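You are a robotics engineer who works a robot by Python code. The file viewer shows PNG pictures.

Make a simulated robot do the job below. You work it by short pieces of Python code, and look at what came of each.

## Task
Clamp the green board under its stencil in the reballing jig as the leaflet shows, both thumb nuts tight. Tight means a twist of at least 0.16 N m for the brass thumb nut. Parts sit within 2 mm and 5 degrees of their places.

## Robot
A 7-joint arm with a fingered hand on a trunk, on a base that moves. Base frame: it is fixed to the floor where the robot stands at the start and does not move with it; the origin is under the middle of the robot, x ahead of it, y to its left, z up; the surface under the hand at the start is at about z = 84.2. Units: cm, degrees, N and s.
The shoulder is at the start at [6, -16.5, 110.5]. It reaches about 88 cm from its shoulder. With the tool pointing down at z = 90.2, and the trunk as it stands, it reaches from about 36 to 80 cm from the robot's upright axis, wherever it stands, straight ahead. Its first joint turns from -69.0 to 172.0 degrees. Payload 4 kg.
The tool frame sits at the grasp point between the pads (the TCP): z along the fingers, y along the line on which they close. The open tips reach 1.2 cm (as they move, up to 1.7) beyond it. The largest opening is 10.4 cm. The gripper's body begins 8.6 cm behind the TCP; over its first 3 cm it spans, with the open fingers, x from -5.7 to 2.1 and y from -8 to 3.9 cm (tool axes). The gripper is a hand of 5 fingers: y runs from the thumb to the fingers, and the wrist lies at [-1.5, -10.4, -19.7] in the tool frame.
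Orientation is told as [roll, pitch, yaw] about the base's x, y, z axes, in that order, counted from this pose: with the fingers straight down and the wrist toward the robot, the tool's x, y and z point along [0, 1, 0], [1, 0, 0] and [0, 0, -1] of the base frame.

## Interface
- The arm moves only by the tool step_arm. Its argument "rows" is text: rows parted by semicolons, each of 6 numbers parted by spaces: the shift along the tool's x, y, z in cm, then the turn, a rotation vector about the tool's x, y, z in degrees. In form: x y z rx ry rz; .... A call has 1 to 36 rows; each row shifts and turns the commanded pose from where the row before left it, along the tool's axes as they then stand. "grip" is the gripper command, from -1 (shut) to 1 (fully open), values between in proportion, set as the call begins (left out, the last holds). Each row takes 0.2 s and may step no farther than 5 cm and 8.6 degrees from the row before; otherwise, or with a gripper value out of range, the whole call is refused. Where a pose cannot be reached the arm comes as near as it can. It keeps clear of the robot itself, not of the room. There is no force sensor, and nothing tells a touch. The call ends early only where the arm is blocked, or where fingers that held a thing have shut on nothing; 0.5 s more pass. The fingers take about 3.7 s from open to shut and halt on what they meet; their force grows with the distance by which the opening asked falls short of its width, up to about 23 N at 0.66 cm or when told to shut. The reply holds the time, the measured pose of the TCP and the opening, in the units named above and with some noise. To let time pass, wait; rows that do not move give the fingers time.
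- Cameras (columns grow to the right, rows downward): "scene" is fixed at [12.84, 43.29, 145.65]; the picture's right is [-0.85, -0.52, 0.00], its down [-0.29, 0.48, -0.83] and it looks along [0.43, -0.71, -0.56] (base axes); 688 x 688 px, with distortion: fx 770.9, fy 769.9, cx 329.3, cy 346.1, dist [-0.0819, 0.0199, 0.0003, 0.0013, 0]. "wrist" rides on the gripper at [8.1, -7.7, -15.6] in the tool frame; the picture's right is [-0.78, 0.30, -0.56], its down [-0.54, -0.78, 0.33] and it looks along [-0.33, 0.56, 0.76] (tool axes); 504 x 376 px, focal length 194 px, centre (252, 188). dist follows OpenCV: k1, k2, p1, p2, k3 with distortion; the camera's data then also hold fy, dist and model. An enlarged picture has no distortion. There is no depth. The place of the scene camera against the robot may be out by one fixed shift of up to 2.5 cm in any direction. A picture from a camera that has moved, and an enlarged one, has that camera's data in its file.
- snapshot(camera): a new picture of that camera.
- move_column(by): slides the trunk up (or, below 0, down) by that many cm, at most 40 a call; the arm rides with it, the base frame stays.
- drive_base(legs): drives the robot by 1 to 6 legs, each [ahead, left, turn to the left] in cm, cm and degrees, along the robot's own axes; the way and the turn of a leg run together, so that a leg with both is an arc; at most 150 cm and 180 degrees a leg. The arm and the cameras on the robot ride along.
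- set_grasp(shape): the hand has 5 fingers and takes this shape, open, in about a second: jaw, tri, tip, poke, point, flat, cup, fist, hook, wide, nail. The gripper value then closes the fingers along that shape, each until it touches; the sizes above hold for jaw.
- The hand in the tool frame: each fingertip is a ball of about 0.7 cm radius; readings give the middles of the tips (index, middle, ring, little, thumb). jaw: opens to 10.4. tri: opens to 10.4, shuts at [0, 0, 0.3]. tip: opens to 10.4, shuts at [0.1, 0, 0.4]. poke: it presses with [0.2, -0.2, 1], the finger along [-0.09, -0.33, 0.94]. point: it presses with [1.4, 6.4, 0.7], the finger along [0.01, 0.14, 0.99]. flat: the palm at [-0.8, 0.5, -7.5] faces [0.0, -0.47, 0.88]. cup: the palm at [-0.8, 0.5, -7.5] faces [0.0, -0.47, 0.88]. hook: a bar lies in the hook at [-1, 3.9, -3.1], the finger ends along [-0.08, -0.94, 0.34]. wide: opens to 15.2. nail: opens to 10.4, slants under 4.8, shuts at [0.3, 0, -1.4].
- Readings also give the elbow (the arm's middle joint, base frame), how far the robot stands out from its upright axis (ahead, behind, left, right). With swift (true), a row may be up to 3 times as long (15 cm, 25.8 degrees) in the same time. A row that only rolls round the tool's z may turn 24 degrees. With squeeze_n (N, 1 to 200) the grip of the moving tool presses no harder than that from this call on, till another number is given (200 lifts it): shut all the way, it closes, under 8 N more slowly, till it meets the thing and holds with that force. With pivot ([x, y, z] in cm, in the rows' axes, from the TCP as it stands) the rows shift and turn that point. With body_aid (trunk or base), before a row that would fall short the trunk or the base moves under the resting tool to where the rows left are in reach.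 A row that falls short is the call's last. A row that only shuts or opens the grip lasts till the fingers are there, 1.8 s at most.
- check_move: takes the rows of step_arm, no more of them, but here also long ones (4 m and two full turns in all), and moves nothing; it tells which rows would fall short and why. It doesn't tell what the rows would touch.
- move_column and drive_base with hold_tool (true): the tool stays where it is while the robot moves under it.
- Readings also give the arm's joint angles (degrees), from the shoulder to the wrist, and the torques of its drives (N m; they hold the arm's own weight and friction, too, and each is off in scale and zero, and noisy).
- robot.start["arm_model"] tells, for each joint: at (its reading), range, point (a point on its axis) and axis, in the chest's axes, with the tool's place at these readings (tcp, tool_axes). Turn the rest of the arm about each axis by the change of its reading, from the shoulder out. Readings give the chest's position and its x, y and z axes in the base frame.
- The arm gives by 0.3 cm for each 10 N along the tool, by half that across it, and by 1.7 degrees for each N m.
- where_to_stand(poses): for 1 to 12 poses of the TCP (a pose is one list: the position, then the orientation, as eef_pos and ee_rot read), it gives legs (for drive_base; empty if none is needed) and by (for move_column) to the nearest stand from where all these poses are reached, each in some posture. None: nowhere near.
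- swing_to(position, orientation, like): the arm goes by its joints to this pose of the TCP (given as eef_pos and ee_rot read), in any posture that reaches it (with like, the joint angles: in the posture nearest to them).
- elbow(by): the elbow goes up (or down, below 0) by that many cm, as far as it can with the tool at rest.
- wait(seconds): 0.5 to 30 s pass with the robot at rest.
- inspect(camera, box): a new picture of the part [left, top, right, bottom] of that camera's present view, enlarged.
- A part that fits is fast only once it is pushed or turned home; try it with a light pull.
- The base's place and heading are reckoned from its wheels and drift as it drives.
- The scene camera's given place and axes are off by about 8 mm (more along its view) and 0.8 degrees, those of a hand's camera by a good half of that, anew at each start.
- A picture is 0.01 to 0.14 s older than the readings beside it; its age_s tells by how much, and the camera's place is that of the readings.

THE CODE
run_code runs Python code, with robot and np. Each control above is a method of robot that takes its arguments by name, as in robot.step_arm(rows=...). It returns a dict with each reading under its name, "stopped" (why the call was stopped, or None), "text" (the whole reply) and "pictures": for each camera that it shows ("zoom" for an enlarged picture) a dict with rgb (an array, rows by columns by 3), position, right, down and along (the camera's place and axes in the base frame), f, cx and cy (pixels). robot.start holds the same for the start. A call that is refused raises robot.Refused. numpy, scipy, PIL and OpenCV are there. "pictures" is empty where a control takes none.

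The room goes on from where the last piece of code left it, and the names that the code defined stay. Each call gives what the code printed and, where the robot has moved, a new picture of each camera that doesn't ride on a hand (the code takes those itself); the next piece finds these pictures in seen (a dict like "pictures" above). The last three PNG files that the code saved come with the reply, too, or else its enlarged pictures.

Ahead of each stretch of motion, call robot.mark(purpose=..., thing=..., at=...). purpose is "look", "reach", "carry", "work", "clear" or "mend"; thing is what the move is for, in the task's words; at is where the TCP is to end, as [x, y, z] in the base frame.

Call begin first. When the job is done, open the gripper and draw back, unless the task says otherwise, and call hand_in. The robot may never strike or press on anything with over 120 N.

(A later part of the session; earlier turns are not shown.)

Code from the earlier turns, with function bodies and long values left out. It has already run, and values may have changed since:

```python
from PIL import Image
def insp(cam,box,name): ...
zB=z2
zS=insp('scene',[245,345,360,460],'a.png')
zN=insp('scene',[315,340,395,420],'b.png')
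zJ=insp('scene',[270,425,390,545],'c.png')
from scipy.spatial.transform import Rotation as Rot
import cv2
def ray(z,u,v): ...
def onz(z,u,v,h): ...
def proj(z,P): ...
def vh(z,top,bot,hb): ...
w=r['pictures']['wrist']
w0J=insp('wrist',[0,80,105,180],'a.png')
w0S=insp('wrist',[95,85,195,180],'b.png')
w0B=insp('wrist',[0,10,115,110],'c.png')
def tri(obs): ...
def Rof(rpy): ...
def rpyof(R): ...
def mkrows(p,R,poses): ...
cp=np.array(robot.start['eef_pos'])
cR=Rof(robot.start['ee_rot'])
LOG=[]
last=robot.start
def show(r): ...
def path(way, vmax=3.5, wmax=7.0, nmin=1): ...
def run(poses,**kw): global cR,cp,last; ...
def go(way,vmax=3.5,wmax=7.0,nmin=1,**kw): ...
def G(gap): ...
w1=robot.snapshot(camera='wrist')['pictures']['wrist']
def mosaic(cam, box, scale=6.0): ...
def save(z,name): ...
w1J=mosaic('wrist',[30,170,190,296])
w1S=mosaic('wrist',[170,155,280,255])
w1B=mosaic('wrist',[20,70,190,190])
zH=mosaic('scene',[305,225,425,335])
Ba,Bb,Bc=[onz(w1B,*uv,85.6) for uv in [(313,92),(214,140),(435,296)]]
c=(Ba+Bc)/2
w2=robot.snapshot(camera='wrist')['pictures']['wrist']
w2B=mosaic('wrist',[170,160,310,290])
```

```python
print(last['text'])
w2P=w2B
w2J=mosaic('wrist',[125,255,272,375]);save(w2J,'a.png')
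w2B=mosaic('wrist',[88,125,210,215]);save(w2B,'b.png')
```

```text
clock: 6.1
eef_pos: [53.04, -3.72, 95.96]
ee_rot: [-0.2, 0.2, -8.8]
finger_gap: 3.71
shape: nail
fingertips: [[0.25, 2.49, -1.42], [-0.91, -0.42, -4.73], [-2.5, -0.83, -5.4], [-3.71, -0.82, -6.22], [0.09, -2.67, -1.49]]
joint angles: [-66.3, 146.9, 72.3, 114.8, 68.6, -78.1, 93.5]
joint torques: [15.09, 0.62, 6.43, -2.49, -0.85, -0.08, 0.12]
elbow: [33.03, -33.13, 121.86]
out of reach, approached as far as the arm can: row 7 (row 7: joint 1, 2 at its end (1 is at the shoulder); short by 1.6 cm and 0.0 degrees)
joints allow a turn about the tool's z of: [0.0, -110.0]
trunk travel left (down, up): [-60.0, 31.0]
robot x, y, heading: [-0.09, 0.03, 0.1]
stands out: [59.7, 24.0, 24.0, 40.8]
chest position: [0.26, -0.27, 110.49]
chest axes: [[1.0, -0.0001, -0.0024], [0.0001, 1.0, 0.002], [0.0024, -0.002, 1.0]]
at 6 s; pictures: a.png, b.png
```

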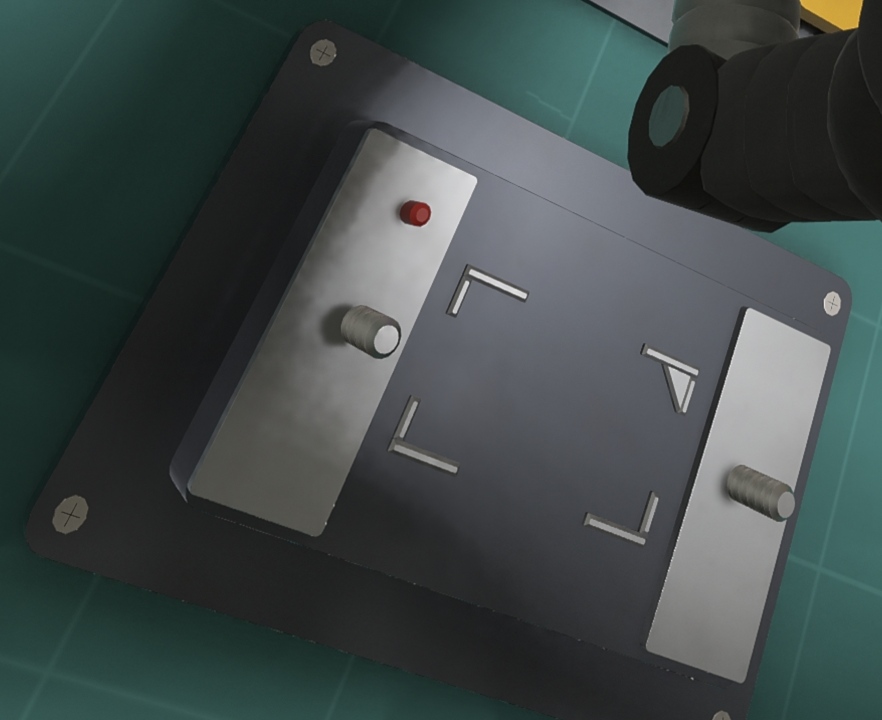

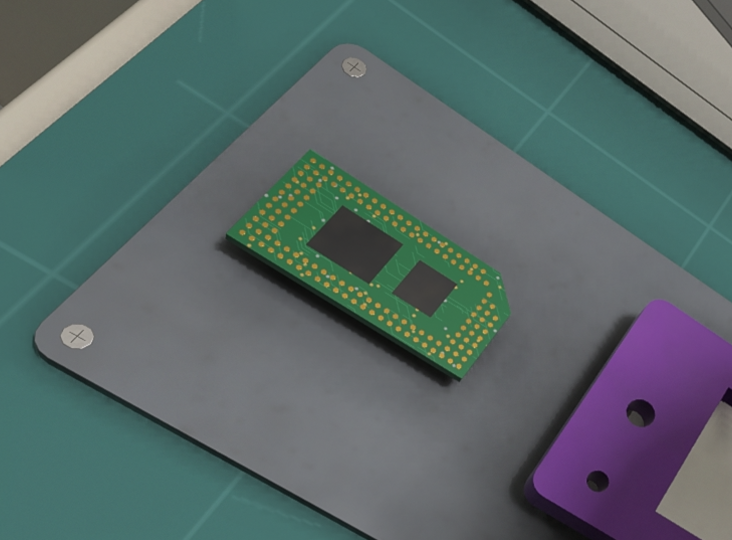

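```python
print(robot.check_move(rows='0 0 0 0 0 0')['text'])
cp=np.array(last['eef_pos']);cR=Rof(last['ee_rot'])
print(cp+(cR@np.array(last['fingertips']).T).T)
print(robot.check_move(rows=mkrows(cp,cR,[((59.08,6.71,91),Rof([0,0,-11])),((59.08,6.71,84.5),Rof([0,0,-11]))]))['text'])
print(robot.where_to_stand(poses=[[59,6.7,84.5,0,0,-11],[44,-7,86,0,0,-11],[54.5,-17,86,0,0,-11],[51,-26,86,0,0,-11],[44.8,-2.6,88,0,0,90],[44.8,-2.6,88,0,0,-60]])['text'])
AM=robot.start['arm_model']
q0=np.array(AM['at']);AX=np.array(AM['axis']);PT=np.array(AM['point']);RG=np.array(AM['range'])
def fk(q,full=False):
    R=np.eye(3);t=np.zeros(3);pts=[];axs=[]
    for i in range(7):
        pts.append(R@PT[i]+t);axs.append(R@AX[i])
        Ri=Rot.from_rotvec(AX[i]/np.linalg.norm(AX[i])*np.radians(q[i]-q0[i])).as_matrix()
        t=t+R@(PT[i]-Ri@PT[i]);R=R@Ri
    p=R@np.array(AM['tcp'])+t;Q=R@np.array(AM['tool_axes']).T
    return (p,Q,np.array(pts),np.array(axs)) if full else (p,Q)
for _,_,r in LOG:
    p,Q=fk(r['joint angles']);C=np.array(r['chest axes']).T
    print(C@p+r['chest position'],rpyof(C@Q),r['eef_pos'],r['ee_rot'])
from scipy.optimize import least_squares
def ik(P,Q,qi,chest,wm=0.3):
    mid=RG.mean(1);half=np.ptp(RG,axis=1)/2
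    def f(q):
        p,R=fk(q);return np.r_[p+chest-P,Rot.from_matrix(R@Q.T).as_rotvec()*30,wm*((q-mid)/half)**3]
    s=least_squares(f,np.clip(qi,RG[:,0]+.1,RG[:,1]-.1),bounds=(RG[:,0],RG[:,1]));return s.x,np.linalg.norm(s.fun[:6])
for h in (110.5,120,130,140):
    print('h',h)
    for nm,P,y in [('board',(59,6.7,84.5),-11),('jig',(44,-7,86),-11),('nut',(51,-26,86),-11),('L',(44.8,-2.6,88),-60),('L',(44.8,-2.6,88),-30),('L',(44.8,-2.6,88),60),('L',(44.8,-2.6,88),120),('L',(44.8,-2.6,88),170)]:
        q,e=ik(np.array(P),Rof([0,0,y]),np.array([20,90,0,100,90,-50,20.]),np.array([0,0,h]))
        print('  ',nm,y,np.round(q),round(e,2),fk(q,True)[2][3]+[0,0,h])
```

```text
every row is in reach
fingertips at the last pose, as now bent (base frame): [[55.6, -3.9, 97.3], [52.5, -4.6, 100.6], [52.0, -6.1, 101.4], [51.7, -7.3, 102.1], [50.4, -3.3, 97.4]]
[[ 55.54  -3.85  97.37]
 [ 52.5   -4.54 100.69]
 [ 51.86  -6.05 101.37]
 [ 51.69  -7.24 102.2 ]
 [ 50.42  -3.22  97.46]]
would fall short: row 1, 2 (row 1: joint 1, 2 at its end (1 is at the shoulder); short by 12.9 cm and 2.0 degrees; another posture of the arm reaches the last pose; with body_aid the robot looks for a place from which the rows are in reach)
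fingertips at the last pose, as now bent (base frame): [[61.6, 6.4, 85.9], [58.5, 5.9, 89.2], [57.9, 4.4, 90.0], [57.6, 3.2, 90.7], [56.5, 7.3, 86.0]]
legs: []
by: 0.0
[ 45.74 -16.48 102.23] [-0.32 -0.03 -5.72] [45.87, -16.98, 101.96] [-0.2, 0.1, -5.7]
[53.   -3.31 95.98] [-0.32  0.13 -8.62] [53.04, -3.72, 95.96] [-0.2, 0.2, -8.8]
h 110.5
   board -11 [ 87.  15. -96.  92.  49. -83.  93.] 0.0 [ 39.21 -23.2  108.39]
   jig -11 [  91.   44. -102.  134.   47.  -90.  105.] 0.01 [ 31.97 -38.09 110.86]
   nut -11 [ 65.  72. -71. 121.  49. -72.  64.] 0.0 [ 17.48 -47.83 106.06]
   L -60 [ 114.   13. -119.  115.   87.  -93.  155.] 0.0 [ 36.93 -22.27 123.35]
   L -30 [ 107.   25. -113.  125.   66.  -92.  132.] 0.0 [ 36.44 -28.53 119.33]
   L 60 [ 70.  51. -72. 123.  75. -62.  10.] 0.0 [ 27.73 -41.32 103.47]
   L 120 [ 76.  40. -76.  99. 113. -79. -64.] 0.0 [ 32.47 -36.61 104.47]
   L 170 [  91.   26.  -96.   86.  126.  -98. -110.] 0.0 [ 37.37 -29.3  110.71]
h 120
   board -11 [ 68.  14. -88.  86.  32. -82.  88.] 0.0 [ 37.09 -22.55 107.8 ]
   jig -11 [ 64.  44. -91. 128.  26. -91.  97.] 0.0 [ 29.26 -38.14 108.58]
   nut -11 [ 44.  67. -62. 116.  35. -65.  66.] 0.0 [ 16.92 -46.79 110.17]
   L -60 [  95.   15. -117.  111.   71.  -98.  158.] 0.0 [ 39.27 -23.01 121.98]
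   L -30 [  86.   26. -110.  121.   47.  -97.  131.] 0.0 [ 37.33 -29.13 117.47]
   L 60 [ 52.  48. -68. 119.  62. -58.   5.] 0.0 [ 25.32 -40.38 106.06]
   L 120 [ 64.  39. -76.  96. 105. -75. -70.] 0.0 [ 31.23 -35.85 108.58]
   L 170 [  80.   25.  -96.   82.  116.  -94. -114.] 0.0 [ 37.16 -28.51 114.26]
h 130
   board -11 [ 50.  10. -76.  75.  14. -75.  79.] 0.0 [ 32.1  -20.02 108.56]
   jig -11 [  5.  21. -36. 117.  -9. -84.  51.] 0.0 [ 10.24 -27.26  98.16]
   nut -11 [ 25.  58. -52. 105.  23. -58.  64.] 0.0 [ 15.42 -44.09 113.12]
   L -60 [   7.  -10.  -30.  101.  -45. -107.   75.] 0.0 [11.82 -9.08 97.24]
   L -30 [  5.   2. -34. 111. -29. -96.  57.] 0.0 [ 10.58 -16.04  96.31]
   L 60 [ 35.  43. -62. 109.  54. -52.  -5.] 0.0 [ 21.8  -38.11 109.44]
   L 120 [ 53.  34. -74.  87.  97. -72. -79.] 0.0 [ 29.55 -33.82 113.03]
   L 170 [  68.   21.  -94.   72.  107.  -90. -121.] 0.0 [ 36.06 -26.43 117.9 ]
h 140
   board -11 [ 42.   3. -74.  56.   5. -61.  79.] 0.0 [ 29.14 -15.95 115.08]
   jig -11 [  6.  24. -45. 101. -11. -69.  64.] 0.0 [ 10.63 -28.78 108.79]
   nut -11 [ 14.  45. -43.  90.  13. -48.  57.] 0.0 [ 13.52 -39.29 116.29]
   L -60 [  8.  -3. -36.  87. -35. -98.  92.] 0.0 [ 12.33 -13.12 106.72]
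   L -30 [  6.   9. -42.  97. -24. -84.  73.] 0.0 [ 11.21 -20.15 106.64]
   L 60 [ 24.  35. -56.  95.  51. -45. -18.] 0.0 [ 18.59 -34.48 114.31]
   L 120 [ 43.  27. -70.  71.  91. -70. -91.] 0.0 [ 27.79 -30.1  117.97]
   L 170 [  57.   14.  -90.   55.   97.  -88. -131.] 0.0 [ 34.06 -22.32 121.83]
at 6 s; pictures: scene
```

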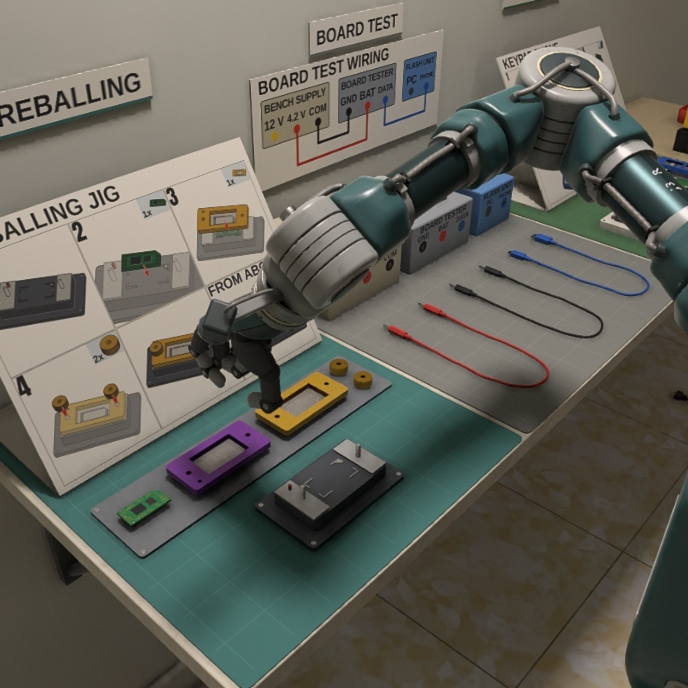

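```python
qa=np.array(last['joint angles']);ch=np.array([0.26,-0.65,110.45])
for tgt in [(59.08,6.71,93),(56,2,96)]:
  for qi in ([87,15,-96,92,49,-83,93],[110,20,-105,95,65,-80,95]):
    def f(q):
        p,R=fk(q);return np.r_[p+ch-tgt,Rot.from_matrix(R@Rof([0,0,-11]).T).as_rotvec()*30,0.002*(q-np.array(qi))]
    qb=least_squares(f,np.array(qi,float)).x;print(tgt,np.round(qb))
    for s in np.linspace(0,1,9):
        p,Q,pts,_=fk(qa+(qb-qa)*s,True);print('   ',p+ch,np.round(rpyof(Q)),pts[3]+ch,pts[5]+ch)
sc=robot.start['pictures']['scene']
print('leaflet top right',tri([(w1,(398,94)),(w,(281,47)),(w2,(487,138))]))
print('supply top corners',[onz(sc,*uv,97.5) for uv in [(275,220),(337,193),(403,223),(330,258)]],vh(sc,(330,258),(331,320),86.2))
```

```text
(59.08, 6.71, 93) [ 94.  15. -91.  92.  57. -89.  89.]
    [53.03 -3.71 96.08] [-0. -0. -9.] [ 33.51 -33.66 121.88] [ 42.49  -3.49 115.8 ]
    [ 57.   -25.14 102.39] [ -2.  -9. -33.] [ 23.88 -41.55 125.76] [ 45.28 -18.34 120.19]
    [ 52.73 -42.22 103.67] [  4.  -9. -56.] [ 14.28 -47.35 123.07] [ 42.88 -32.94 121.48]
    [ 47.8  -49.86  97.26] [ 10.   2. -69.] [  8.7  -50.39 115.15] [ 39.75 -42.59 116.83]
    [ 48.1  -46.35  87.93] [ 14.  16. -70.] [  9.5  -50.28 105.57] [ 40.76 -44.01 108.93]
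    [ 53.06 -33.87  82.45] [ 17.  27. -59.] [ 16.33 -47.02  98.62] [ 46.26 -36.63 103.58]
    [ 57.85 -17.45  83.31] [ 19.  27. -41.] [ 26.29 -40.99  97.48] [ 51.81 -22.77 104.18]
    [59.32 -2.65 87.85] [ 14.  17. -24.] [ 35.23 -32.88 102.81] [ 52.67  -6.66 108.83]
    [59.08  6.71 93.  ] [  0.  -0. -11.] [ 39.54 -23.54 112.69] [ 48.54   7.23 112.72]
(59.08, 6.71, 93) [ 105.   13. -105.   92.   67.  -78.   94.]
    [53.03 -3.71 96.08] [-0. -0. -9.] [ 33.51 -33.66 121.88] [ 42.49  -3.49 115.8 ]
    [ 56.82 -25.41 102.27] [ -1.  -8. -34.] [ 23.45 -41.65 126.09] [ 45.24 -18.87 120.26]
    [ 52.46 -42.11 103.05] [  7.  -6. -57.] [ 13.59 -47.5  123.15] [ 42.53 -33.83 121.3 ]
    [ 48.23 -48.36  96.07] [ 14.   7. -69.] [  8.37 -50.46 114.8 ] [ 39.54 -43.05 115.99]
    [ 49.7  -42.72  87.19] [ 19.  22. -67.] [ 10.17 -50.16 105.24] [ 41.34 -43.18 107.93]
    [ 54.87 -28.36  83.23] [ 24.  32. -54.] [ 18.1  -46.64  99.3 ] [ 47.36 -34.21 103.47]
    [ 58.27 -11.5   85.12] [ 26.  30. -35.] [ 28.45 -40.34 100.04] [ 52.24 -19.48 105.13]
    [58.39  1.43 88.94] [ 18.  19. -20.] [ 36.51 -32.06 107.49] [ 52.07  -4.12 109.67]
    [59.08  6.71 93.  ] [  0.  -0. -11.] [ 38.73 -22.68 118.8 ] [ 48.54   7.23 112.72]
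(56, 2, 96) [ 97.  24. -89. 104.  60. -92.  90.]
    [53.03 -3.71 96.08] [-0. -0. -9.] [ 33.51 -33.66 121.88] [ 42.49  -3.49 115.8 ]
    [ 56.42 -23.91 102.46] [ -3. -10. -31.] [ 24.12 -41.09 126.22] [ 44.63 -17.18 120.24]
    [ 52.35 -39.91 104.5 ] [  2. -10. -52.] [ 14.63 -46.75 124.25] [ 42.22 -30.56 122.12]
    [ 47.56 -47.35  99.65] [  9.  -0. -65.] [  8.79 -50.04 117.16] [ 39.07 -39.65 118.86]
    [ 47.35 -44.8   91.93] [ 13.  13. -66.] [  8.94 -50.61 108.21] [ 39.4  -41.64 112.6 ]
    [ 51.38 -34.13  87.26] [ 18.  22. -56.] [ 14.97 -48.39 101.44] [ 43.71 -35.91 108.19]
    [ 55.43 -19.63  87.96] [ 20.  23. -40.] [ 24.32 -43.62  99.99] [ 48.32 -24.21 108.67]
    [56.54 -6.33 91.81] [ 15.  15. -24.] [ 33.16 -36.8  104.78] [ 49.06 -10.07 112.56]
    [56.  2. 96.] [ -0.  -0. -11.] [ 37.93 -28.62 114.32] [ 45.46   2.52 115.72]
(56, 2, 96) [ 110.   22. -104.  104.   69.  -81.   95.]
    [53.03 -3.71 96.08] [-0. -0. -9.] [ 33.51 -33.66 121.88] [ 42.49  -3.49 115.8 ]
    [ 56.3  -24.23 102.46] [ -2.  -9. -32.] [ 23.64 -41.19 126.61] [ 44.58 -17.73 120.37]
    [ 52.13 -39.96 104.1 ] [  5.  -7. -54.] [ 13.8  -46.89 124.42] [ 41.84 -31.53 122.09]
    [ 47.96 -46.15  98.69] [ 13.   4. -65.] [  8.25 -50.14 116.86] [ 38.74 -40.32 118.22]
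    [ 48.88 -41.58  91.3 ] [ 19.  18. -64.] [  9.39 -50.55 107.89] [ 39.8  -41.16 111.74]
    [ 53.21 -29.    88.  ] [ 25.  27. -51.] [ 16.54 -48.1  102.11] [ 44.66 -33.91 108.08]
    [ 56.04 -13.93  89.68] [ 26.  26. -33.] [ 26.32 -43.09 102.61] [ 48.76 -21.26 109.52]
    [55.84 -2.29 92.88] [ 18.  16. -19.] [ 34.24 -36.11 109.71] [ 48.57  -7.67 113.34]
    [56.  2. 96.] [ -0.   0. -11.] [ 36.69 -27.88 120.91] [ 45.46   2.52 115.72]
leaflet top right (array([ 75.12, -33.79, 111.54]), [0.1, 0.15, 0.08])
supply top corners [array([ 73.89, -41.32,  97.5 ]), array([ 71.27, -54.64,  97.5 ]), array([ 57.39, -50.19,  97.5 ]), array([ 60.77, -35.31,  97.5 ])] (array([ 61.86, -37.4 ,  86.2 ]), np.float64(10.06867217725923))
at 6 s; pictures: none, as the robot has not moved
```

```python
from scipy.optimize import minimize
ch=np.array([0.26,-0.65,124.45]);tgt=np.array([58.0,5.0,95.0])
qb,e=ik(tgt,Rof([0,0,-11]),np.array([68,14,-88,86,32,-82,88.]),ch);print(qb,e)
def trace(a,b,n=11): return [fk(a+(b-a)*s) for s in np.linspace(0,1,n)]
def cost(x):
    qv=np.r_[x[0],82,x[1:]];T=trace(qa,qv,7)+trace(qv,qb,7);P=np.array([t[0]+ch for t in T])
    L=np.linalg.norm(np.diff(P,axis=0),axis=1).sum()
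    A=sum(np.degrees(Rot.from_matrix(T[i][1].T@T[i+1][1]).magnitude()) for i in range(len(T)-1))
    return L+0.25*A+5*np.maximum(0,95-P[:,2]).sum()+0.02*(np.linalg.norm(qv-qa)+np.linalg.norm(qv-qb))
s=minimize(cost,[10,-10,130,50,-70,70],bounds=[(-60,160),(-140,140),(10,136),(-150,150),(-105,105),(-160,160)],options=dict(maxiter=40))
qv=np.r_[s.x[0],82,s.x[1:]];print(qv)
for p,Q in trace(qa,qv,7)+trace(qv,qb,7): print(p+ch,np.round(rpyof(Q)))
```

```text
[ 80.85  17.43 -95.11  94.25  43.43 -83.43  93.45] 0.001407841149240637
[ -1.69  82.    16.35 136.    75.04 -53.43  52.42]
[ 53.03  -3.71 110.08] [-0. -0. -9.]
[ 53.67 -12.51 112.91] [ -3.  -3. -11.]
[ 52.43 -19.58 114.82] [ -2.  -4. -12.]
[ 50.2  -24.14 115.44] [  2.  -5. -12.]
[ 47.92 -25.7  115.08] [ 8. -6. -9.]
[ 46.15 -24.17 114.56] [16. -8. -4.]
[ 44.85 -19.89 114.89] [ 24. -14.   3.]
[ 44.85 -19.89 114.89] [ 24. -14.   3.]
[ 48.08 -20.33 109.93] [34. -5. -7.]
[ 50.9  -16.1  104.69] [ 38.   6. -10.]
[ 52.82  -8.81 100.38] [37. 13. -9.]
[53.72 -1.29 97.17] [29. 17. -8.]
[54.8   3.75 95.  ] [15. 13. -9.]
[58.  5. 95.] [  0.   0. -11.]
at 6 s; pictures: none, as the robot has not moved
```

```python
def sync(r):
    global cp,cR,last
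    last=r;cp=np.array(r['eef_pos']);cR=Rof(r['ee_rot']);show(r);print(r['joint angles'])
robot.mark(purpose='mend',thing='green board (shoulder joints were at their ends)',at=[59.0,6.7,93.0])
r=robot.move_column(by=14);sync(r)
pv,Qv=fk(qv)
r=robot.swing_to(position=(pv+ch).tolist(),orientation=rpyof(Qv).tolist(),like=qv.tolist());sync(r)
qn=np.array(r['joint angles'])
tgt=np.array([59.0,6.7,93.0]);qb,e=ik(tgt,Rof([0,0,-10.5]),qb,ch)
for p,Q in trace(qn,qb,9): print(p+ch,np.round(rpyof(Q)))
```

```text
t 8.4 pos [53.12, -3.7, 109.83] rot [0.0, 0.3, -8.7] gap 3.71 stop None | cmd [ 53.12  -3.7  109.83] [ 0.   0.3 -8.7]
[-66.4, 146.7, 72.3, 114.8, 68.5, -77.9, 93.6]
t 11.3 pos [44.91, -19.94, 114.83] rot [24.2, -13.5, 2.8] gap 3.71 stop None | cmd [ 44.91 -19.94 114.83] [ 24.2 -13.5   2.8]
[0.8, 82.8, 14.4, 135.9, 75.7, -53.7, 52.5]
[ 44.83 -19.81 115.21] [ 24. -14.   3.]
[ 47.67 -20.98 111.38] [31. -7. -6.]
[ 50.24 -19.36 106.93] [ 36.   1. -10.]
[ 52.4  -15.22 102.63] [ 38.   8. -11.]
[53.93 -9.49 98.97] [ 36.  14. -10.]
[54.79 -3.42 96.06] [31. 17. -9.]
[55.4   1.76 93.9 ] [22. 16. -9.]
[56.54  5.2  92.66] [ 11.  10. -10.]
[59.   6.7 93. ] [  0.   0. -10.]
at 11 s; pictures: scene
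```

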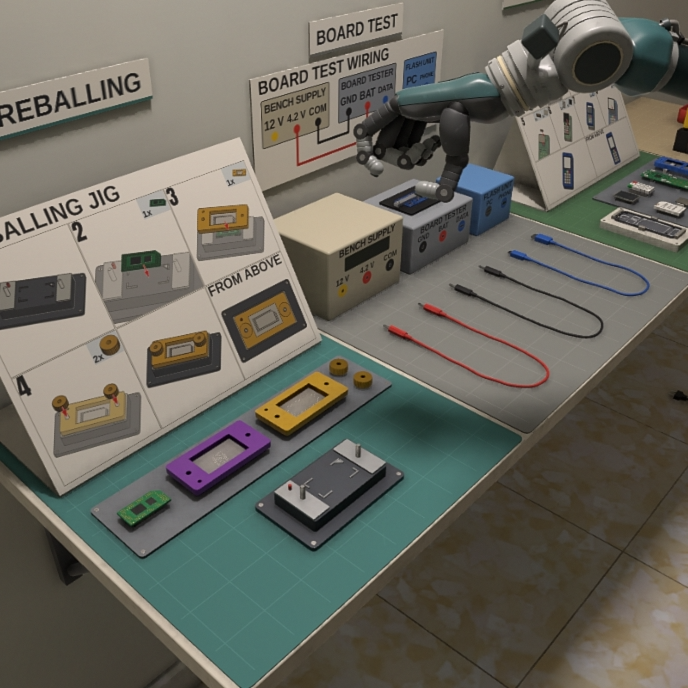

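```python
def wbox(pts,m=10):
    w=robot.snapshot(camera='wrist')['pictures']['wrist'];uv=proj(w,np.array(pts,float))
    l,t=np.floor(uv.min(0)-m);r,b=np.ceil(uv.max(0)+m)
    return [int(max(l,0)),int(max(t,0)),int(min(r,504)),int(min(b,376))]
w3=mosaic('wrist',wbox([(38.8,-13,85),(41.3,0.7,85),(63,11,84.7),(56,12,84.7),(48,-28,84.7),(56,-29,84.7)]));save(w3,'a.png')
robot.mark(purpose='reach',thing='green board',at=[59.0,6.7,84.7])
r=robot.swing_to(position=tgt.tolist(),orientation=[0,0,-10.5],like=qb.tolist());sync(r)
cp=tgt.copy();cR=Rof([0,0,-10.5])
w4=mosaic('wrist',[150,165,300,310]);save(w4,'b.png')
z4=mosaic('scene',[70,400,200,540]);save(z4,'c.png')
```

```text
t 14.9 pos [59.13, 6.74, 93.12] rot [-0.1, -0.1, -10.5] gap 3.71 stop None | cmd [59.13  6.74 93.12] [ -0.1  -0.1 -10.5]
[74.5, 14.6, -89.7, 89.5, 37.7, -84.7, 89.0]
at 15 s; pictures: scene, a.png, b.png, c.png
```

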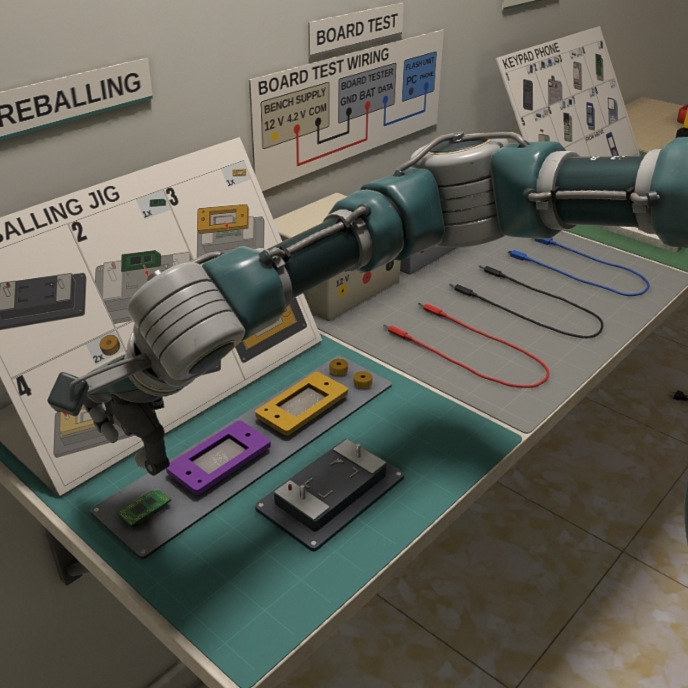

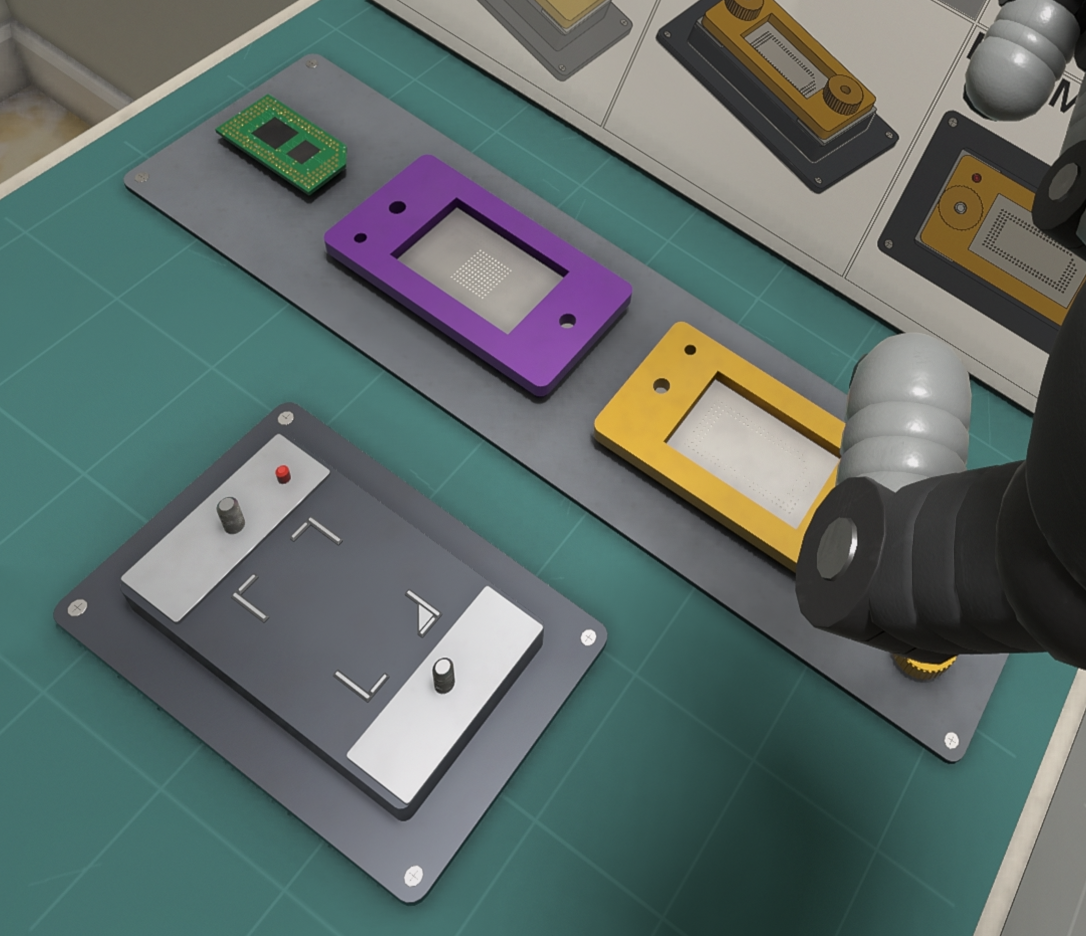

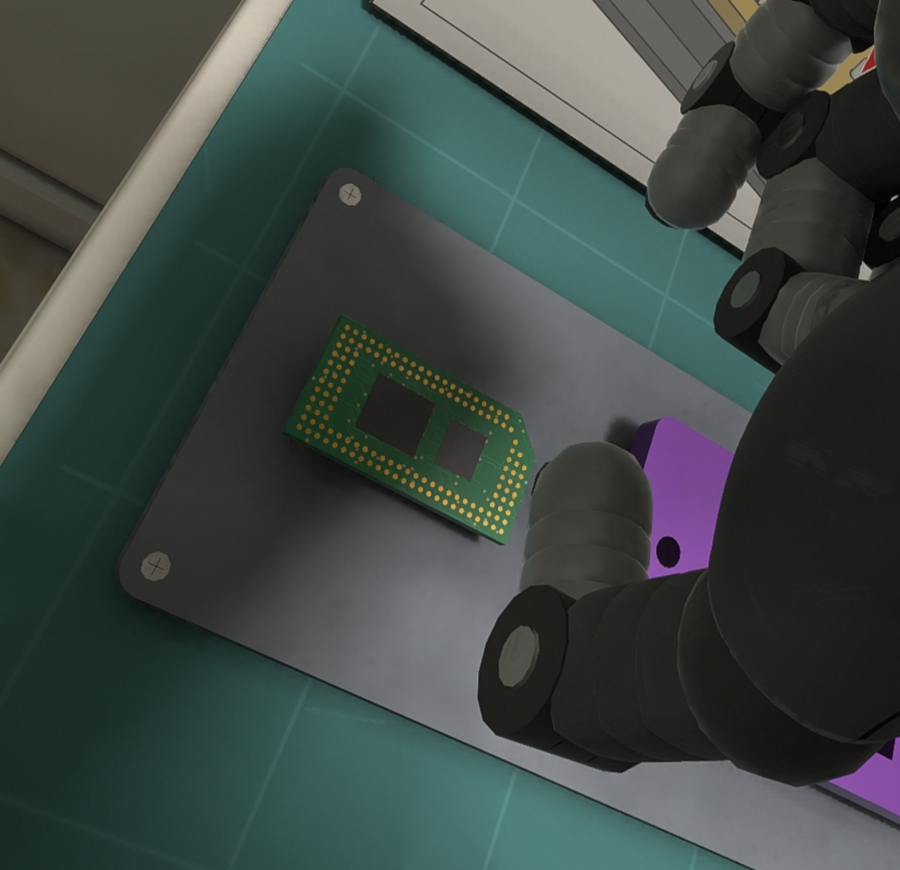

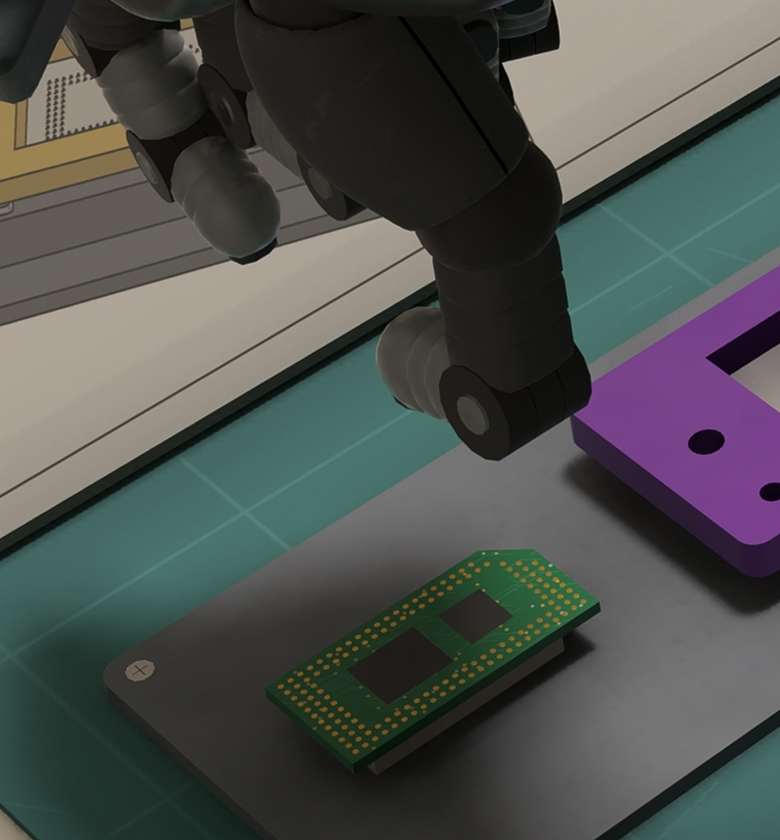

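```python
for z in (w0J,w0S,w0B): z['cam']='wrist'
for z in (zJ,zS,zN,zB): z['cam']='scene'
OBS=[(w0J,'v0',dict(studL=(41,49),studR=(229,197),pin=(98,51),js2=(113,33),js3=(208,317),js4=(359,231),pr=(367,42),hl=(436,104),hp=(463,91))),
(w0S,'v0',dict(hl=(138,90),hp=(166,76),hr=(271,204),n1=(308,283),n2=(357,244),ts3=(312,342),ts4=(405,263),js4=(56,224),pr=(64,24))),
(w0B,'v0',dict(ba=(97,51),bb=(42,56),bc=(138,141),pl=(223,180),pp=(186,189),pr=(367,305),ts2=(149,48))),
(w1J,'v1',dict(js1=(63,361),js2=(399,71),js3=(711,688),js4=(909,387),studL=(348,226),studR=(752,459),pin=(429,169))),
(w1S,'v1',dict(hl=(147,161),hp=(181,115),hr=(386,331),n1=(468,470),n2=(515,361),ts4=(565,360))),
(w1B,'v1',dict(ts1=(62,203),ts2=(387,50),ba=(313,92),bb=(214,140),bc=(435,296),pl=(609,350),pp=(551,393),pr=(908,567))),
(w2J,'v2',dict(js1=(70,514),js2=(323,53),js4=(832,303),studL=(386,340),studR=(786,504),pin=(422,214))),
(w2B,'v2',dict(ts1=(77,336),ts2=(354,67),ba=(310,150),bb=(226,234),bc=(461,378),pl=(640,413),pp=(597,481))),
(w2P,'v2',dict(pr=(452,397),hl=(590,488),hp=(609,423))),
(w3,'v3',dict(js1=(77,607),js2=(286,417),js3=(413,876),js4=(588,637),studL=(228,505),studR=(443,666),pin=(282,470),ts1=(141,177),ts2=(313,63),ts3=(951,740),pl=(397,207),pp=(360,238),pr=(568,321),hl=(661,385),hp=(690,349),ba=(269,95),bb=(216,130),bc=(308,192))),
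(w4,'v4',dict(ts1=(155,566),ts2=(350,194),ba=(342,315),bb=(285,431),bc=(504,544),pl=(668,551),IDX=(692,184))),
(zJ,'s',dict(studL=(188,350),studR=(505,114),pin=(116,341),js1=(250,674))),
(zS,'s',dict(hl=(193,426),hr=(487,231),hp=(127,386),n2=(560,112),pr=(17,536))),
(zN,'s',dict(n1=(412,313),n2=(205,204),ts3=(617,369),ts4=(208,153))),
(z4,'v4',dict(ts2=(140,670),ba=(265,689),bb=(354,764),bc=(600,602),pl=(706,441),IDX=(238,217))),
(zH,'v1',dict(IDX=(243,412)))]
def camR(z):
    M=np.array([z['right'],z['down'],z['along']]).T;U,_,V=np.linalg.svd(M);return U@V
def rv(v): return Rot.from_rotvec(np.radians(v)).as_matrix()
CAMT=np.array([8.1,-7.7,-15.6]);CAMR=Rof(w4['rot']).T@camR(w4)
print(Rof(w4['rot']).T@(w4['position']-w4['tcp']),Rof(w1J['rot']).T@(w1J['position']-w1J['tcp']))
def fix(z,cal=None,dv=None):
    cal=CAL if cal is None else cal
    R=camR(z);p=np.array(z['position'],float);c=cal[:7] if z['cam']=='wrist' else cal[7:]
    if dv is not None and z['cam']=='wrist':
        t=p-R@CAMR.T@CAMT;D=rv(dv[3:]);p=t+dv[:3]+D@(p-t);R=D@R
    p=p+R@c[:3];R=R@rv(c[3:6])
    o=dict(z);o.update(position=p,right=R[:,0],down=R[:,1],along=R[:,2],f=z['f']*(1+c[6]/100));return o
def BA(sp=0.05,sr=0.1):
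    global CAL,PTS,DV
    names=sorted({k for _,_,d in OBS for k in d if k!='IDX'});views=sorted({v for _,v,_ in OBS if v!='s'})
    P0=[tri([(z,d[n]) for z,_,d in OBS if n in d])[0] for n in names]
    def un(x): return x[:14],dict(zip(views,x[14:14+6*len(views)].reshape(-1,6))),dict(zip(names,x[14+6*len(views):].reshape(-1,3)))
    def f(x,rep=False):
        cal,dv,P=un(x);res=[]
        for z,v,d in OBS:
            zz=fix(z,cal,dv.get(v))
            Q=np.array([P[n] if n!='IDX' else z['tcp']+dv[v][:3]+Rof(z['rot'])@z['tips'][0] for n in d])
            e=proj(zz,Q)-np.array(list(d.values()));
            if rep: print(v,z['cam'],'rms %.2f'%np.sqrt((e**2).mean()),{n:np.round(a,1).tolist() for n,a in zip(d,e) if np.abs(a).max()>1.5})
            res.append((e/np.array([3. if n=='IDX' else 0.8 for n in d])[:,None]).ravel())
        res.append(cal/np.array([.4,.4,.4,.4,.4,.4,.3,2,2,2,.8,.8,.8,.3]))
        for v in views: res.append(dv[v]/np.array([sp]*3+[sr]*3))
        return np.concatenate(res)
    s=least_squares(f,np.r_[np.zeros(14+6*len(views)),np.ravel(P0)]);f(s.x,True)
    CAL,DV,PTS=un(s.x);sd=np.sqrt(np.diag(np.linalg.inv(s.jac.T@s.jac)))
    print('cal',CAL,'\nsd ',sd[:14]);[print(v,DV[v]) for v in views];[print(n,PTS[n]) for n in names]
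BA()
```

```text
[  8.03  -7.81 -15.49] [  8.17  -7.7  -15.5 ]
v0 wrist rms 0.38 {}
v0 wrist rms 0.29 {}
v0 wrist rms 0.77 {'bb': [-0.9, 1.6]}
v1 wrist rms 0.43 {}
v1 wrist rms 0.34 {}
v1 wrist rms 0.43 {}
v2 wrist rms 0.43 {}
v2 wrist rms 0.37 {}
v2 wrist rms 0.29 {}
v3 wrist rms 0.54 {}
v4 wrist rms 1.08 {'IDX': [-1.8, -3.5]}
s scene rms 0.17 {}
s scene rms 0.26 {}
s scene rms 0.22 {}
v4 scene rms 0.59 {'IDX': [0.4, -1.7]}
v1 scene rms 2.46 {'IDX': [3.4, 0.6]}
cal [ 0.21  0.19  0.52  0.11 -0.56  0.19 -0.05  0.52  1.14 -1.24 -0.08 -0.8  -0.4   0.03] 
sd  [0.05 0.06 0.13 0.15 0.12 0.1  0.21 0.2  0.24 0.29 0.17 0.14 0.11 0.28]
v0 [-0.   -0.02 -0.01  0.01 -0.06 -0.01]
v1 [-0.01 -0.01  0.11  0.11 -0.02  0.03]
v2 [ 0.01 -0.06 -0.09 -0.06  0.04  0.07]
v3 [-0.02  0.06 -0.04  0.01  0.09 -0.06]
v4 [ 0.02  0.03  0.03 -0.   -0.01  0.01]
ba [60.66  8.81 85.91]
bb [58.11  9.27 85.93]
bc [57.18  4.16 85.89]
hl [ 55.29 -12.77  86.41]
hp [ 57.17 -13.1   86.41]
hr [ 53.81 -21.47  86.35]
js1 [41.42  0.46 85.07]
js2 [49.1  -0.96 85.07]
js3 [ 38.91 -13.13  84.97]
js4 [ 46.6  -14.55  84.99]
n1 [ 50.86 -25.62  86.07]
n2 [ 55.   -26.37  86.06]
pin [46.68 -3.08 87.57]
pl [57.82  0.48 86.47]
pp [55.95  0.83 86.44]
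pr [56.23 -8.19 86.42]
studL [44.81 -2.73 88.62]
studR [ 43.22 -11.41  88.56]
ts1 [55.4  10.6  84.93]
ts2 [63.67  9.08 84.92]
ts3 [ 48.37 -27.62  84.74]
ts4 [ 56.63 -29.13  84.77]
at 15 s; pictures: none, as the robot has not moved
```

```python
LEVEL=[['js1','js2','js3','js4'],['ts1','ts2','ts3','ts4'],['studL','studR'],['hl','hp','hr','pl','pp','pr'],['ba','bb','bc'],['n1','n2']]
def BA(sp=0.06,sr=0.12,quiet=False):
    global CAL,PTS,DV
    names=sorted({k for _,_,d in OBS for k in d if k!='IDX'});views=sorted({v for _,v,_ in OBS if v!='s'})
    P0=[tri([(z,d[n]) for z,_,d in OBS if n in d])[0] for n in names]
    def un(x): return x[:14],dict(zip(views,x[14:14+6*len(views)].reshape(-1,6))),dict(zip(names,x[14+6*len(views):].reshape(-1,3)))
    def f(x,rep=False):
        cal,dv,P=un(x);res=[]
        for z,v,d in OBS:
            zz=fix(z,cal,dv.get(v))
            Q=np.array([P[n] if n!='IDX' else z['tcp']+dv[v][:3]+Rof(z['rot'])@z['tips'][0] for n in d])
            e=proj(zz,Q)-np.array(list(d.values()));
            if rep: print(v,z['cam'],'rms %.2f'%np.sqrt((e**2).mean()),{n:np.round(a,1).tolist() for n,a in zip(d,e) if np.abs(a).max()>1.5})
            res.append((e/np.array([3. if n=='IDX' else 0.7 for n in d])[:,None]).ravel())
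        res.append(cal/np.array([.4,.4,.4,.4,.4,.4,.2,2,2,2,.8,.8,.8,.2]))
        for v in views: res.append(dv[v]/np.array([sp]*3+[sr]*3))
        for g in LEVEL:
            h=np.array([P[n][2] for n in g]);res.append((h-h.mean())/0.005)
        return np.concatenate(res)
    s=least_squares(f,np.r_[np.zeros(14+6*len(views)),np.ravel(P0)]);f(s.x,not quiet)
    CAL,DV,PTS=un(s.x);sd=np.sqrt(np.diag(np.linalg.inv(s.jac.T@s.jac)))
    print('cal',CAL,'\nsd ',sd[:14]);[print(v,DV[v]) for v in views];print({n:np.round(PTS[n],2).tolist() for n in names})
BA(quiet=True)
JC=(PTS['studL']+PTS['studR'])/2
u=(PTS['js1']+PTS['js2']-PTS['js3']-PTS['js4']);u[2]=0;u/=np.linalg.norm(u);v=np.array([u[1],-u[0],0]);JY=np.degrees(np.arctan2(v[1],v[0]))
JU,JV=u,v
def J(P): P=np.array(P);return np.array([(P-JC)@JU,(P-JC)@JV,P[2]])
def W(a,b,h): P=JC+a*JU+b*JV;P[2]=h;return P
print('JC',JC,'yaw',JY,{n:J(PTS[n]) for n in('studL','studR','pin','js1','js4','ba','bb','bc','hl','hr','hp')})
f1=fix(w1J,dv=DV['v1']);f2=fix(w2J,dv=DV['v2']);fJ=fix(zJ);fB=fix(zB);fS=fix(zS);fN=fix(zN)
for nm,a,b,c in [('far L end',(545,273),(526,296),(247,304)),('near L end',(439,386),(457,470),(358,377)),('near R end',(570,459),(588,521),(456,296)),('far R end',(665,344),(645,349),(347,226)),('Lfar short',(462,267),(454,313),(227,357)),('Lnear short',(407,324),(416,402),(280,394)),('Rnear short',(650,459),(656,497),(474,244)),('padcorner',(507,171),(477,179),None),('pad2',(609,567),(646,648),(584,275))]:
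    P,e=tri([(f1,a),(f2,b)]+([(fJ,c)] if c else []));print(nm,J(P),e)
print('board thick',vh(fB,(241,509),(239,497),PTS['bb'][2]),'riser corner',J(onz(fB,268,509,PTS['ts1'][2]-0.02)),J(onz(fB,500,356,PTS['ts1'][2]-0.02)))
print('stencil thick',vh(fS,(248,541),(247,511),PTS['hl'][2]),'nut',vh(fN,(411,415),(412,360),PTS['n1'][2]),np.linalg.norm(onz(fN,329,313,PTS['n1'][2])-onz(fN,494,313,PTS['n1'][2])))
```

```text
cal [ 0.17  0.18  0.54  0.09 -0.42  0.06 -0.12  0.44  1.34 -1.35  0.08 -0.74 -0.54  0.06] 
sd  [0.05 0.05 0.13 0.12 0.09 0.1  0.16 0.17 0.14 0.25 0.09 0.12 0.07 0.19]
v0 [-0.   -0.    0.01  0.02 -0.11 -0.03]
v1 [-0.   -0.03  0.14  0.11 -0.01  0.03]
v2 [ 0.02 -0.08 -0.11 -0.08  0.07  0.06]
v3 [-0.03  0.09 -0.04  0.01  0.09 -0.03]
v4 [ 0.02  0.03 -0.   -0.01 -0.    0.01]
{'ba': [60.66, 8.76, 85.82], 'bb': [58.12, 9.22, 85.82], 'bc': [57.18, 4.1, 85.82], 'hl': [55.3, -12.84, 86.4], 'hp': [57.18, -13.17, 86.4], 'hr': [53.81, -21.54, 86.4], 'js1': [41.41, 0.38, 85.01], 'js2': [49.1, -1.04, 85.01], 'js3': [38.91, -13.23, 85.01], 'js4': [46.6, -14.63, 85.01], 'n1': [50.86, -25.69, 86.13], 'n2': [55.0, -26.43, 86.13], 'pin': [46.68, -3.15, 87.53], 'pl': [57.83, 0.42, 86.4], 'pp': [55.95, 0.77, 86.4], 'pr': [56.23, -8.26, 86.4], 'studL': [44.81, -2.81, 88.56], 'studR': [43.22, -11.48, 88.56], 'ts1': [55.4, 10.55, 84.83], 'ts2': [63.69, 9.03, 84.83], 'ts3': [48.36, -27.68, 84.83], 'ts4': [56.64, -29.22, 84.83]}
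JC [44.01 -7.14 88.56] yaw -10.42708814961157 {'studL': array([ 4.41, -0.  , 88.56]), 'studR': array([-4.41,  0.  , 88.56]), 'pin': array([ 4.41,  1.9 , 87.53]), 'js1': array([ 6.93, -3.92, 85.01]), 'js4': array([-6.9 ,  3.9 , 85.01]), 'ba': array([18.66, 13.5 , 85.82]), 'bb': array([18.64, 10.92, 85.82]), 'bc': array([13.44, 10.92, 85.82]), 'hl': array([-3.56, 12.13, 86.4 ]), 'hr': array([-12.39,  12.24,  86.4 ]), 'hp': array([-3.54, 14.05, 86.4 ])}
far L end [ 1.43  1.43 86.67] [0.02, 0.01, 0.03]
near L end [ 1.44 -1.45 86.69] [0.02, 0.01, 0.03]
near R end [-1.44 -1.44 86.74] [0.03, 0.01, 0.04]
far R end [-1.46  1.45 86.69] [0.01, 0.02, 0.01]
Lfar short [ 2.72  0.71 86.71] [0.02, 0.01, 0.02]
Lnear short [ 2.73 -0.73 86.72] [0.01, 0.01, 0.02]
Rnear short [-2.75 -0.72 86.72] [0.02, 0.01, 0.02]
padcorner [ 3.44  2.85 86.84] [0.02, 0.02]
pad2 [-3.46 -2.88 86.81] [0.01, 0.01, 0.01]
board thick (array([58.12,  9.23, 85.82]), np.float64(-0.23468767180899874)) riser corner [18.06 11.32 84.81] [14.08 11.3  84.81]
stencil thick (array([ 52.86, -11.26,  86.4 ]), np.float64(-0.773419056519927)) nut (array([ 50.26, -24.67,  86.13]), np.float64(-1.029953708034725)) 2.490618200292021
at 15 s; pictures: none, as the robot has not moved
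```

```python
def crop(z,box,s=4,gam=0.6):
    l,t,r,b=[int(x) for x in box];M=np.array([[s,0,-l*s],[0,s,-t*s]],float)
    o=dict(z);im=cv2.warpAffine(z['rgb'],M,(int((r-l)*s),int((b-t)*s)),flags=cv2.INTER_CUBIC)
    o.update(rgb=(255*(im/255.)**gam).astype(np.uint8),f=z['f']*s,cx=(z['cx']-l)*s,cy=(z['cy']-t)*s);return o
cs=[crop(zH,(170,350,290,470),3.5),crop(z4,(175,155,295,275),3.5),crop(w4,(630,125,750,245),3.5),crop(zH,(425,440,545,560),3.5),crop(z4,(360,300,480,420),3.5),crop(w4,(515,425,635,545),3.5)]
Image.fromarray(np.vstack([np.hstack([c['rgb'] for c in cs[:3]]),np.hstack([c['rgb'] for c in cs[3:]])])).save('a.png')
```

```text
at 15 s; pictures: a.png
```

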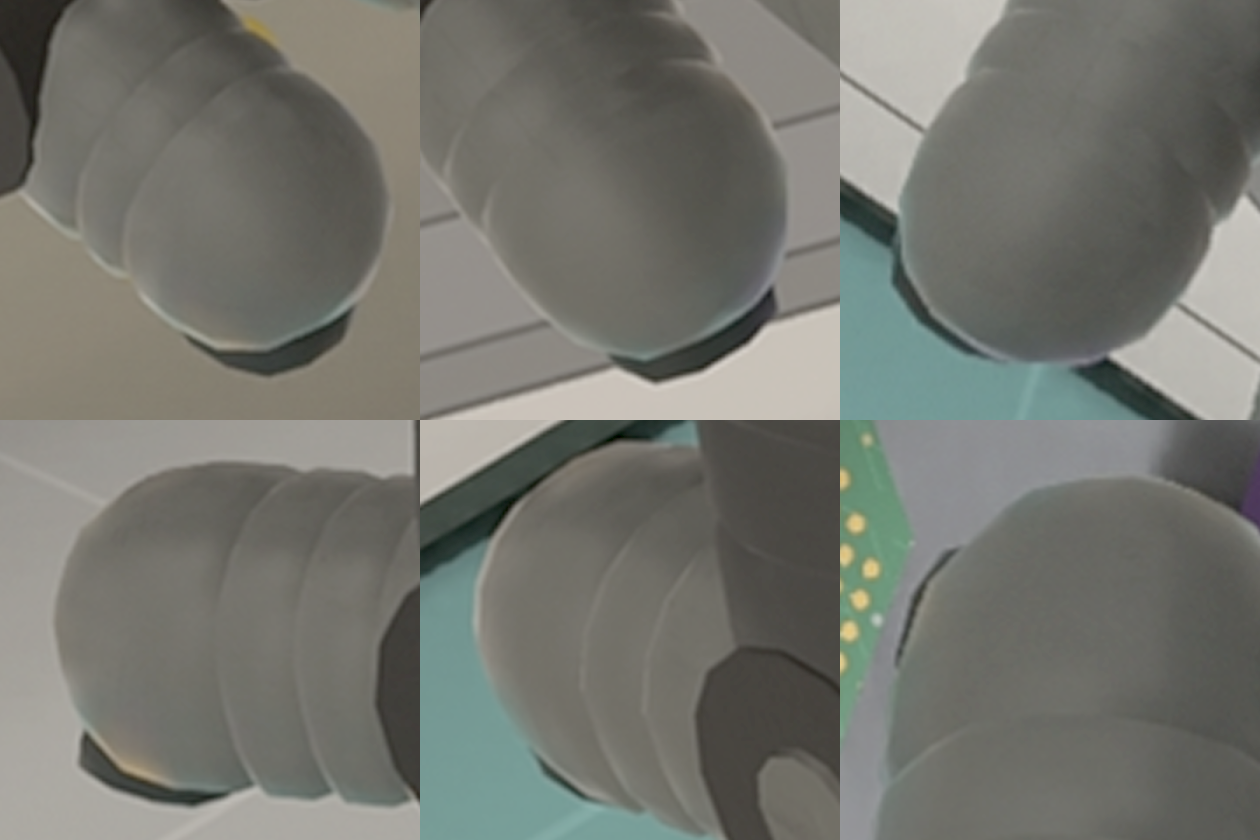

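```python
def intool(z,v=None):
    zz=fix(z,dv=DV.get(v));R=Rof(z['rot']);t=z['tcp']+(DV[v][:3] if v in DV else 0)
    if z['cam']=='wrist':
        Rc=CAMR@rv(CAL[3:6]);zz.update(position=CAMT+CAMR@CAL[:3],right=Rc[:,0],down=Rc[:,1],along=Rc[:,2]);return zz
    zz.update(position=R.T@(zz['position']-t),right=R.T@zz['right'],down=R.T@zz['down'],along=R.T@zz['along']);return zz
T=[intool(c,v) for c,v in zip(cs,['v1','v4','v4']*2)]
print('idx ball',tri([(T[0],(255,215)),(T[1],(217,208))]),tri([(T[0],(255,215)),(T[1],(217,208)),(T[2],(215,208))]))
for a,b in [((268,376),(237,381)),((312,360),(305,355)),((347,338),(353,320))]: print('nail',tri([(T[0],a),(T[1],b)]))
print('thumb ball',tri([(T[3],(215,205)),(T[4],(235,200)),(T[5],(270,260))]),[proj(t,last['fingertips'][4]) for t in T[3:]],[proj(t,last['fingertips'][0]) for t in T[:3]])
print('thumb nail',tri([(T[3],(80,342)),(T[4],(122,350))]),tri([(T[3],(80,342)),(T[5],(80,168))]))
Ta,Tb,Tc=intool(zH,'v1'),intool(z4,'v4'),intool(w4,'v4')
print('thumb joint',tri([(Ta,(571,526)),(Tb,(472,414)),(Tc,(518,656))]),'idx joint',tri([(Ta,(148,373)),(Tb,(148,167)),(Tc,(706,77))]),'mid joint',tri([(Ta,(355,355)),(Tb,(320,186)),(Tc,(745,289))]))
print('disc',tri([(Ta,(583,571)),(Tb,(497,460))]))
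```

```text
idx ball (array([ 0.23,  2.58, -1.39]), [0.03, 0.03]) (array([ 0.19,  2.64, -1.36]), [0.02, 0.05, 0.04])
nail (array([ 0.45,  2.32, -0.61]), [0.04, 0.04])
nail (array([ 0.08,  2.31, -0.54]), [0.04, 0.04])
nail (array([-0.2 ,  2.31, -0.56]), [0.02, 0.02])
thumb ball (array([ 0.18, -2.68, -1.47]), [0.05, 0.06, 0.01]) [array([227.68, 203.29]), array([243.7, 175.1]), array([294.58, 271.15])] [array([269.72, 221.46]), array([220.82, 208.22]), array([200.65, 230.21])]
thumb nail (array([ 0.69, -2.3 , -0.72]), [0.12, 0.12]) (array([ 0.91, -2.48, -1.  ]), [0.09, 0.09])
thumb joint (array([ 0.86, -4.93, -2.11]), [0.09, 0.05, 0.05]) idx joint (array([ 0.77,  4.31, -1.8 ]), [0.05, 0.06, 0.02]) mid joint (array([-0.22,  0.46, -3.04]), [0.07, 0.09, 0.02])
disc (array([ 0.61, -5.02, -1.08]), [0.08, 0.08])
at 15 s; pictures: none, as the robot has not moved
```

```python
def run(poses,**kw):
    global cp,cR,last
    r=robot.step_arm(rows=mkrows(cp,cR,poses),**kw)
    cp,cR=np.array(poses[-1][0],float),poses[-1][1]; last=r
    LOG.append((cp.copy(),cR.copy(),{k:v for k,v in r.items() if k!='pictures'}))
    show(r)
    if r['stopped'] or 'out of reach' in r['text']: print(r['text'])
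    return r
RJ=Rof([0,0,JY]);BC=(PTS['ba']+PTS['bc'])/2
g=BC-RJ@np.array([0.2,-0.03,0]);g[2]=84.95
r=go([(g,RJ)],vmax=2.0,squeeze_n=5)
w5=mosaic('wrist',[160,140,310,310]);save(w5,'a.png')
z5=mosaic('scene',[85,440,205,560]);save(z5,'b.png')
print(r['fingertips'],r['joint torques'])
f5=fix(w5);print({n:proj(f5,PTS[n]) for n in('ba','bb','bc','ts1','ts2')})
```

```text
t 16.5 pos [58.93, 6.43, 84.98] rot [-0.1, 0.0, -10.5] gap 3.71 stop None | cmd [58.92  6.23 84.95] [  0.     0.   -10.43]
[[0.25, 2.49, -1.42], [-0.91, -0.42, -4.73], [-2.5, -0.83, -5.4], [-3.71, -0.82, -6.22], [0.09, -2.67, -1.49]] [17.46, -0.57, 6.47, 2.06, -0.89, -0.07, 0.16]
{'ba': array([460.24, 328.33]), 'bb': array([397.18, 478.61]), 'bc': array([678.87, 641.97]), 'ts1': array([224.99, 663.17]), 'ts2': array([451.71, 182.54])}
at 17 s; pictures: scene, a.png, b.png
```

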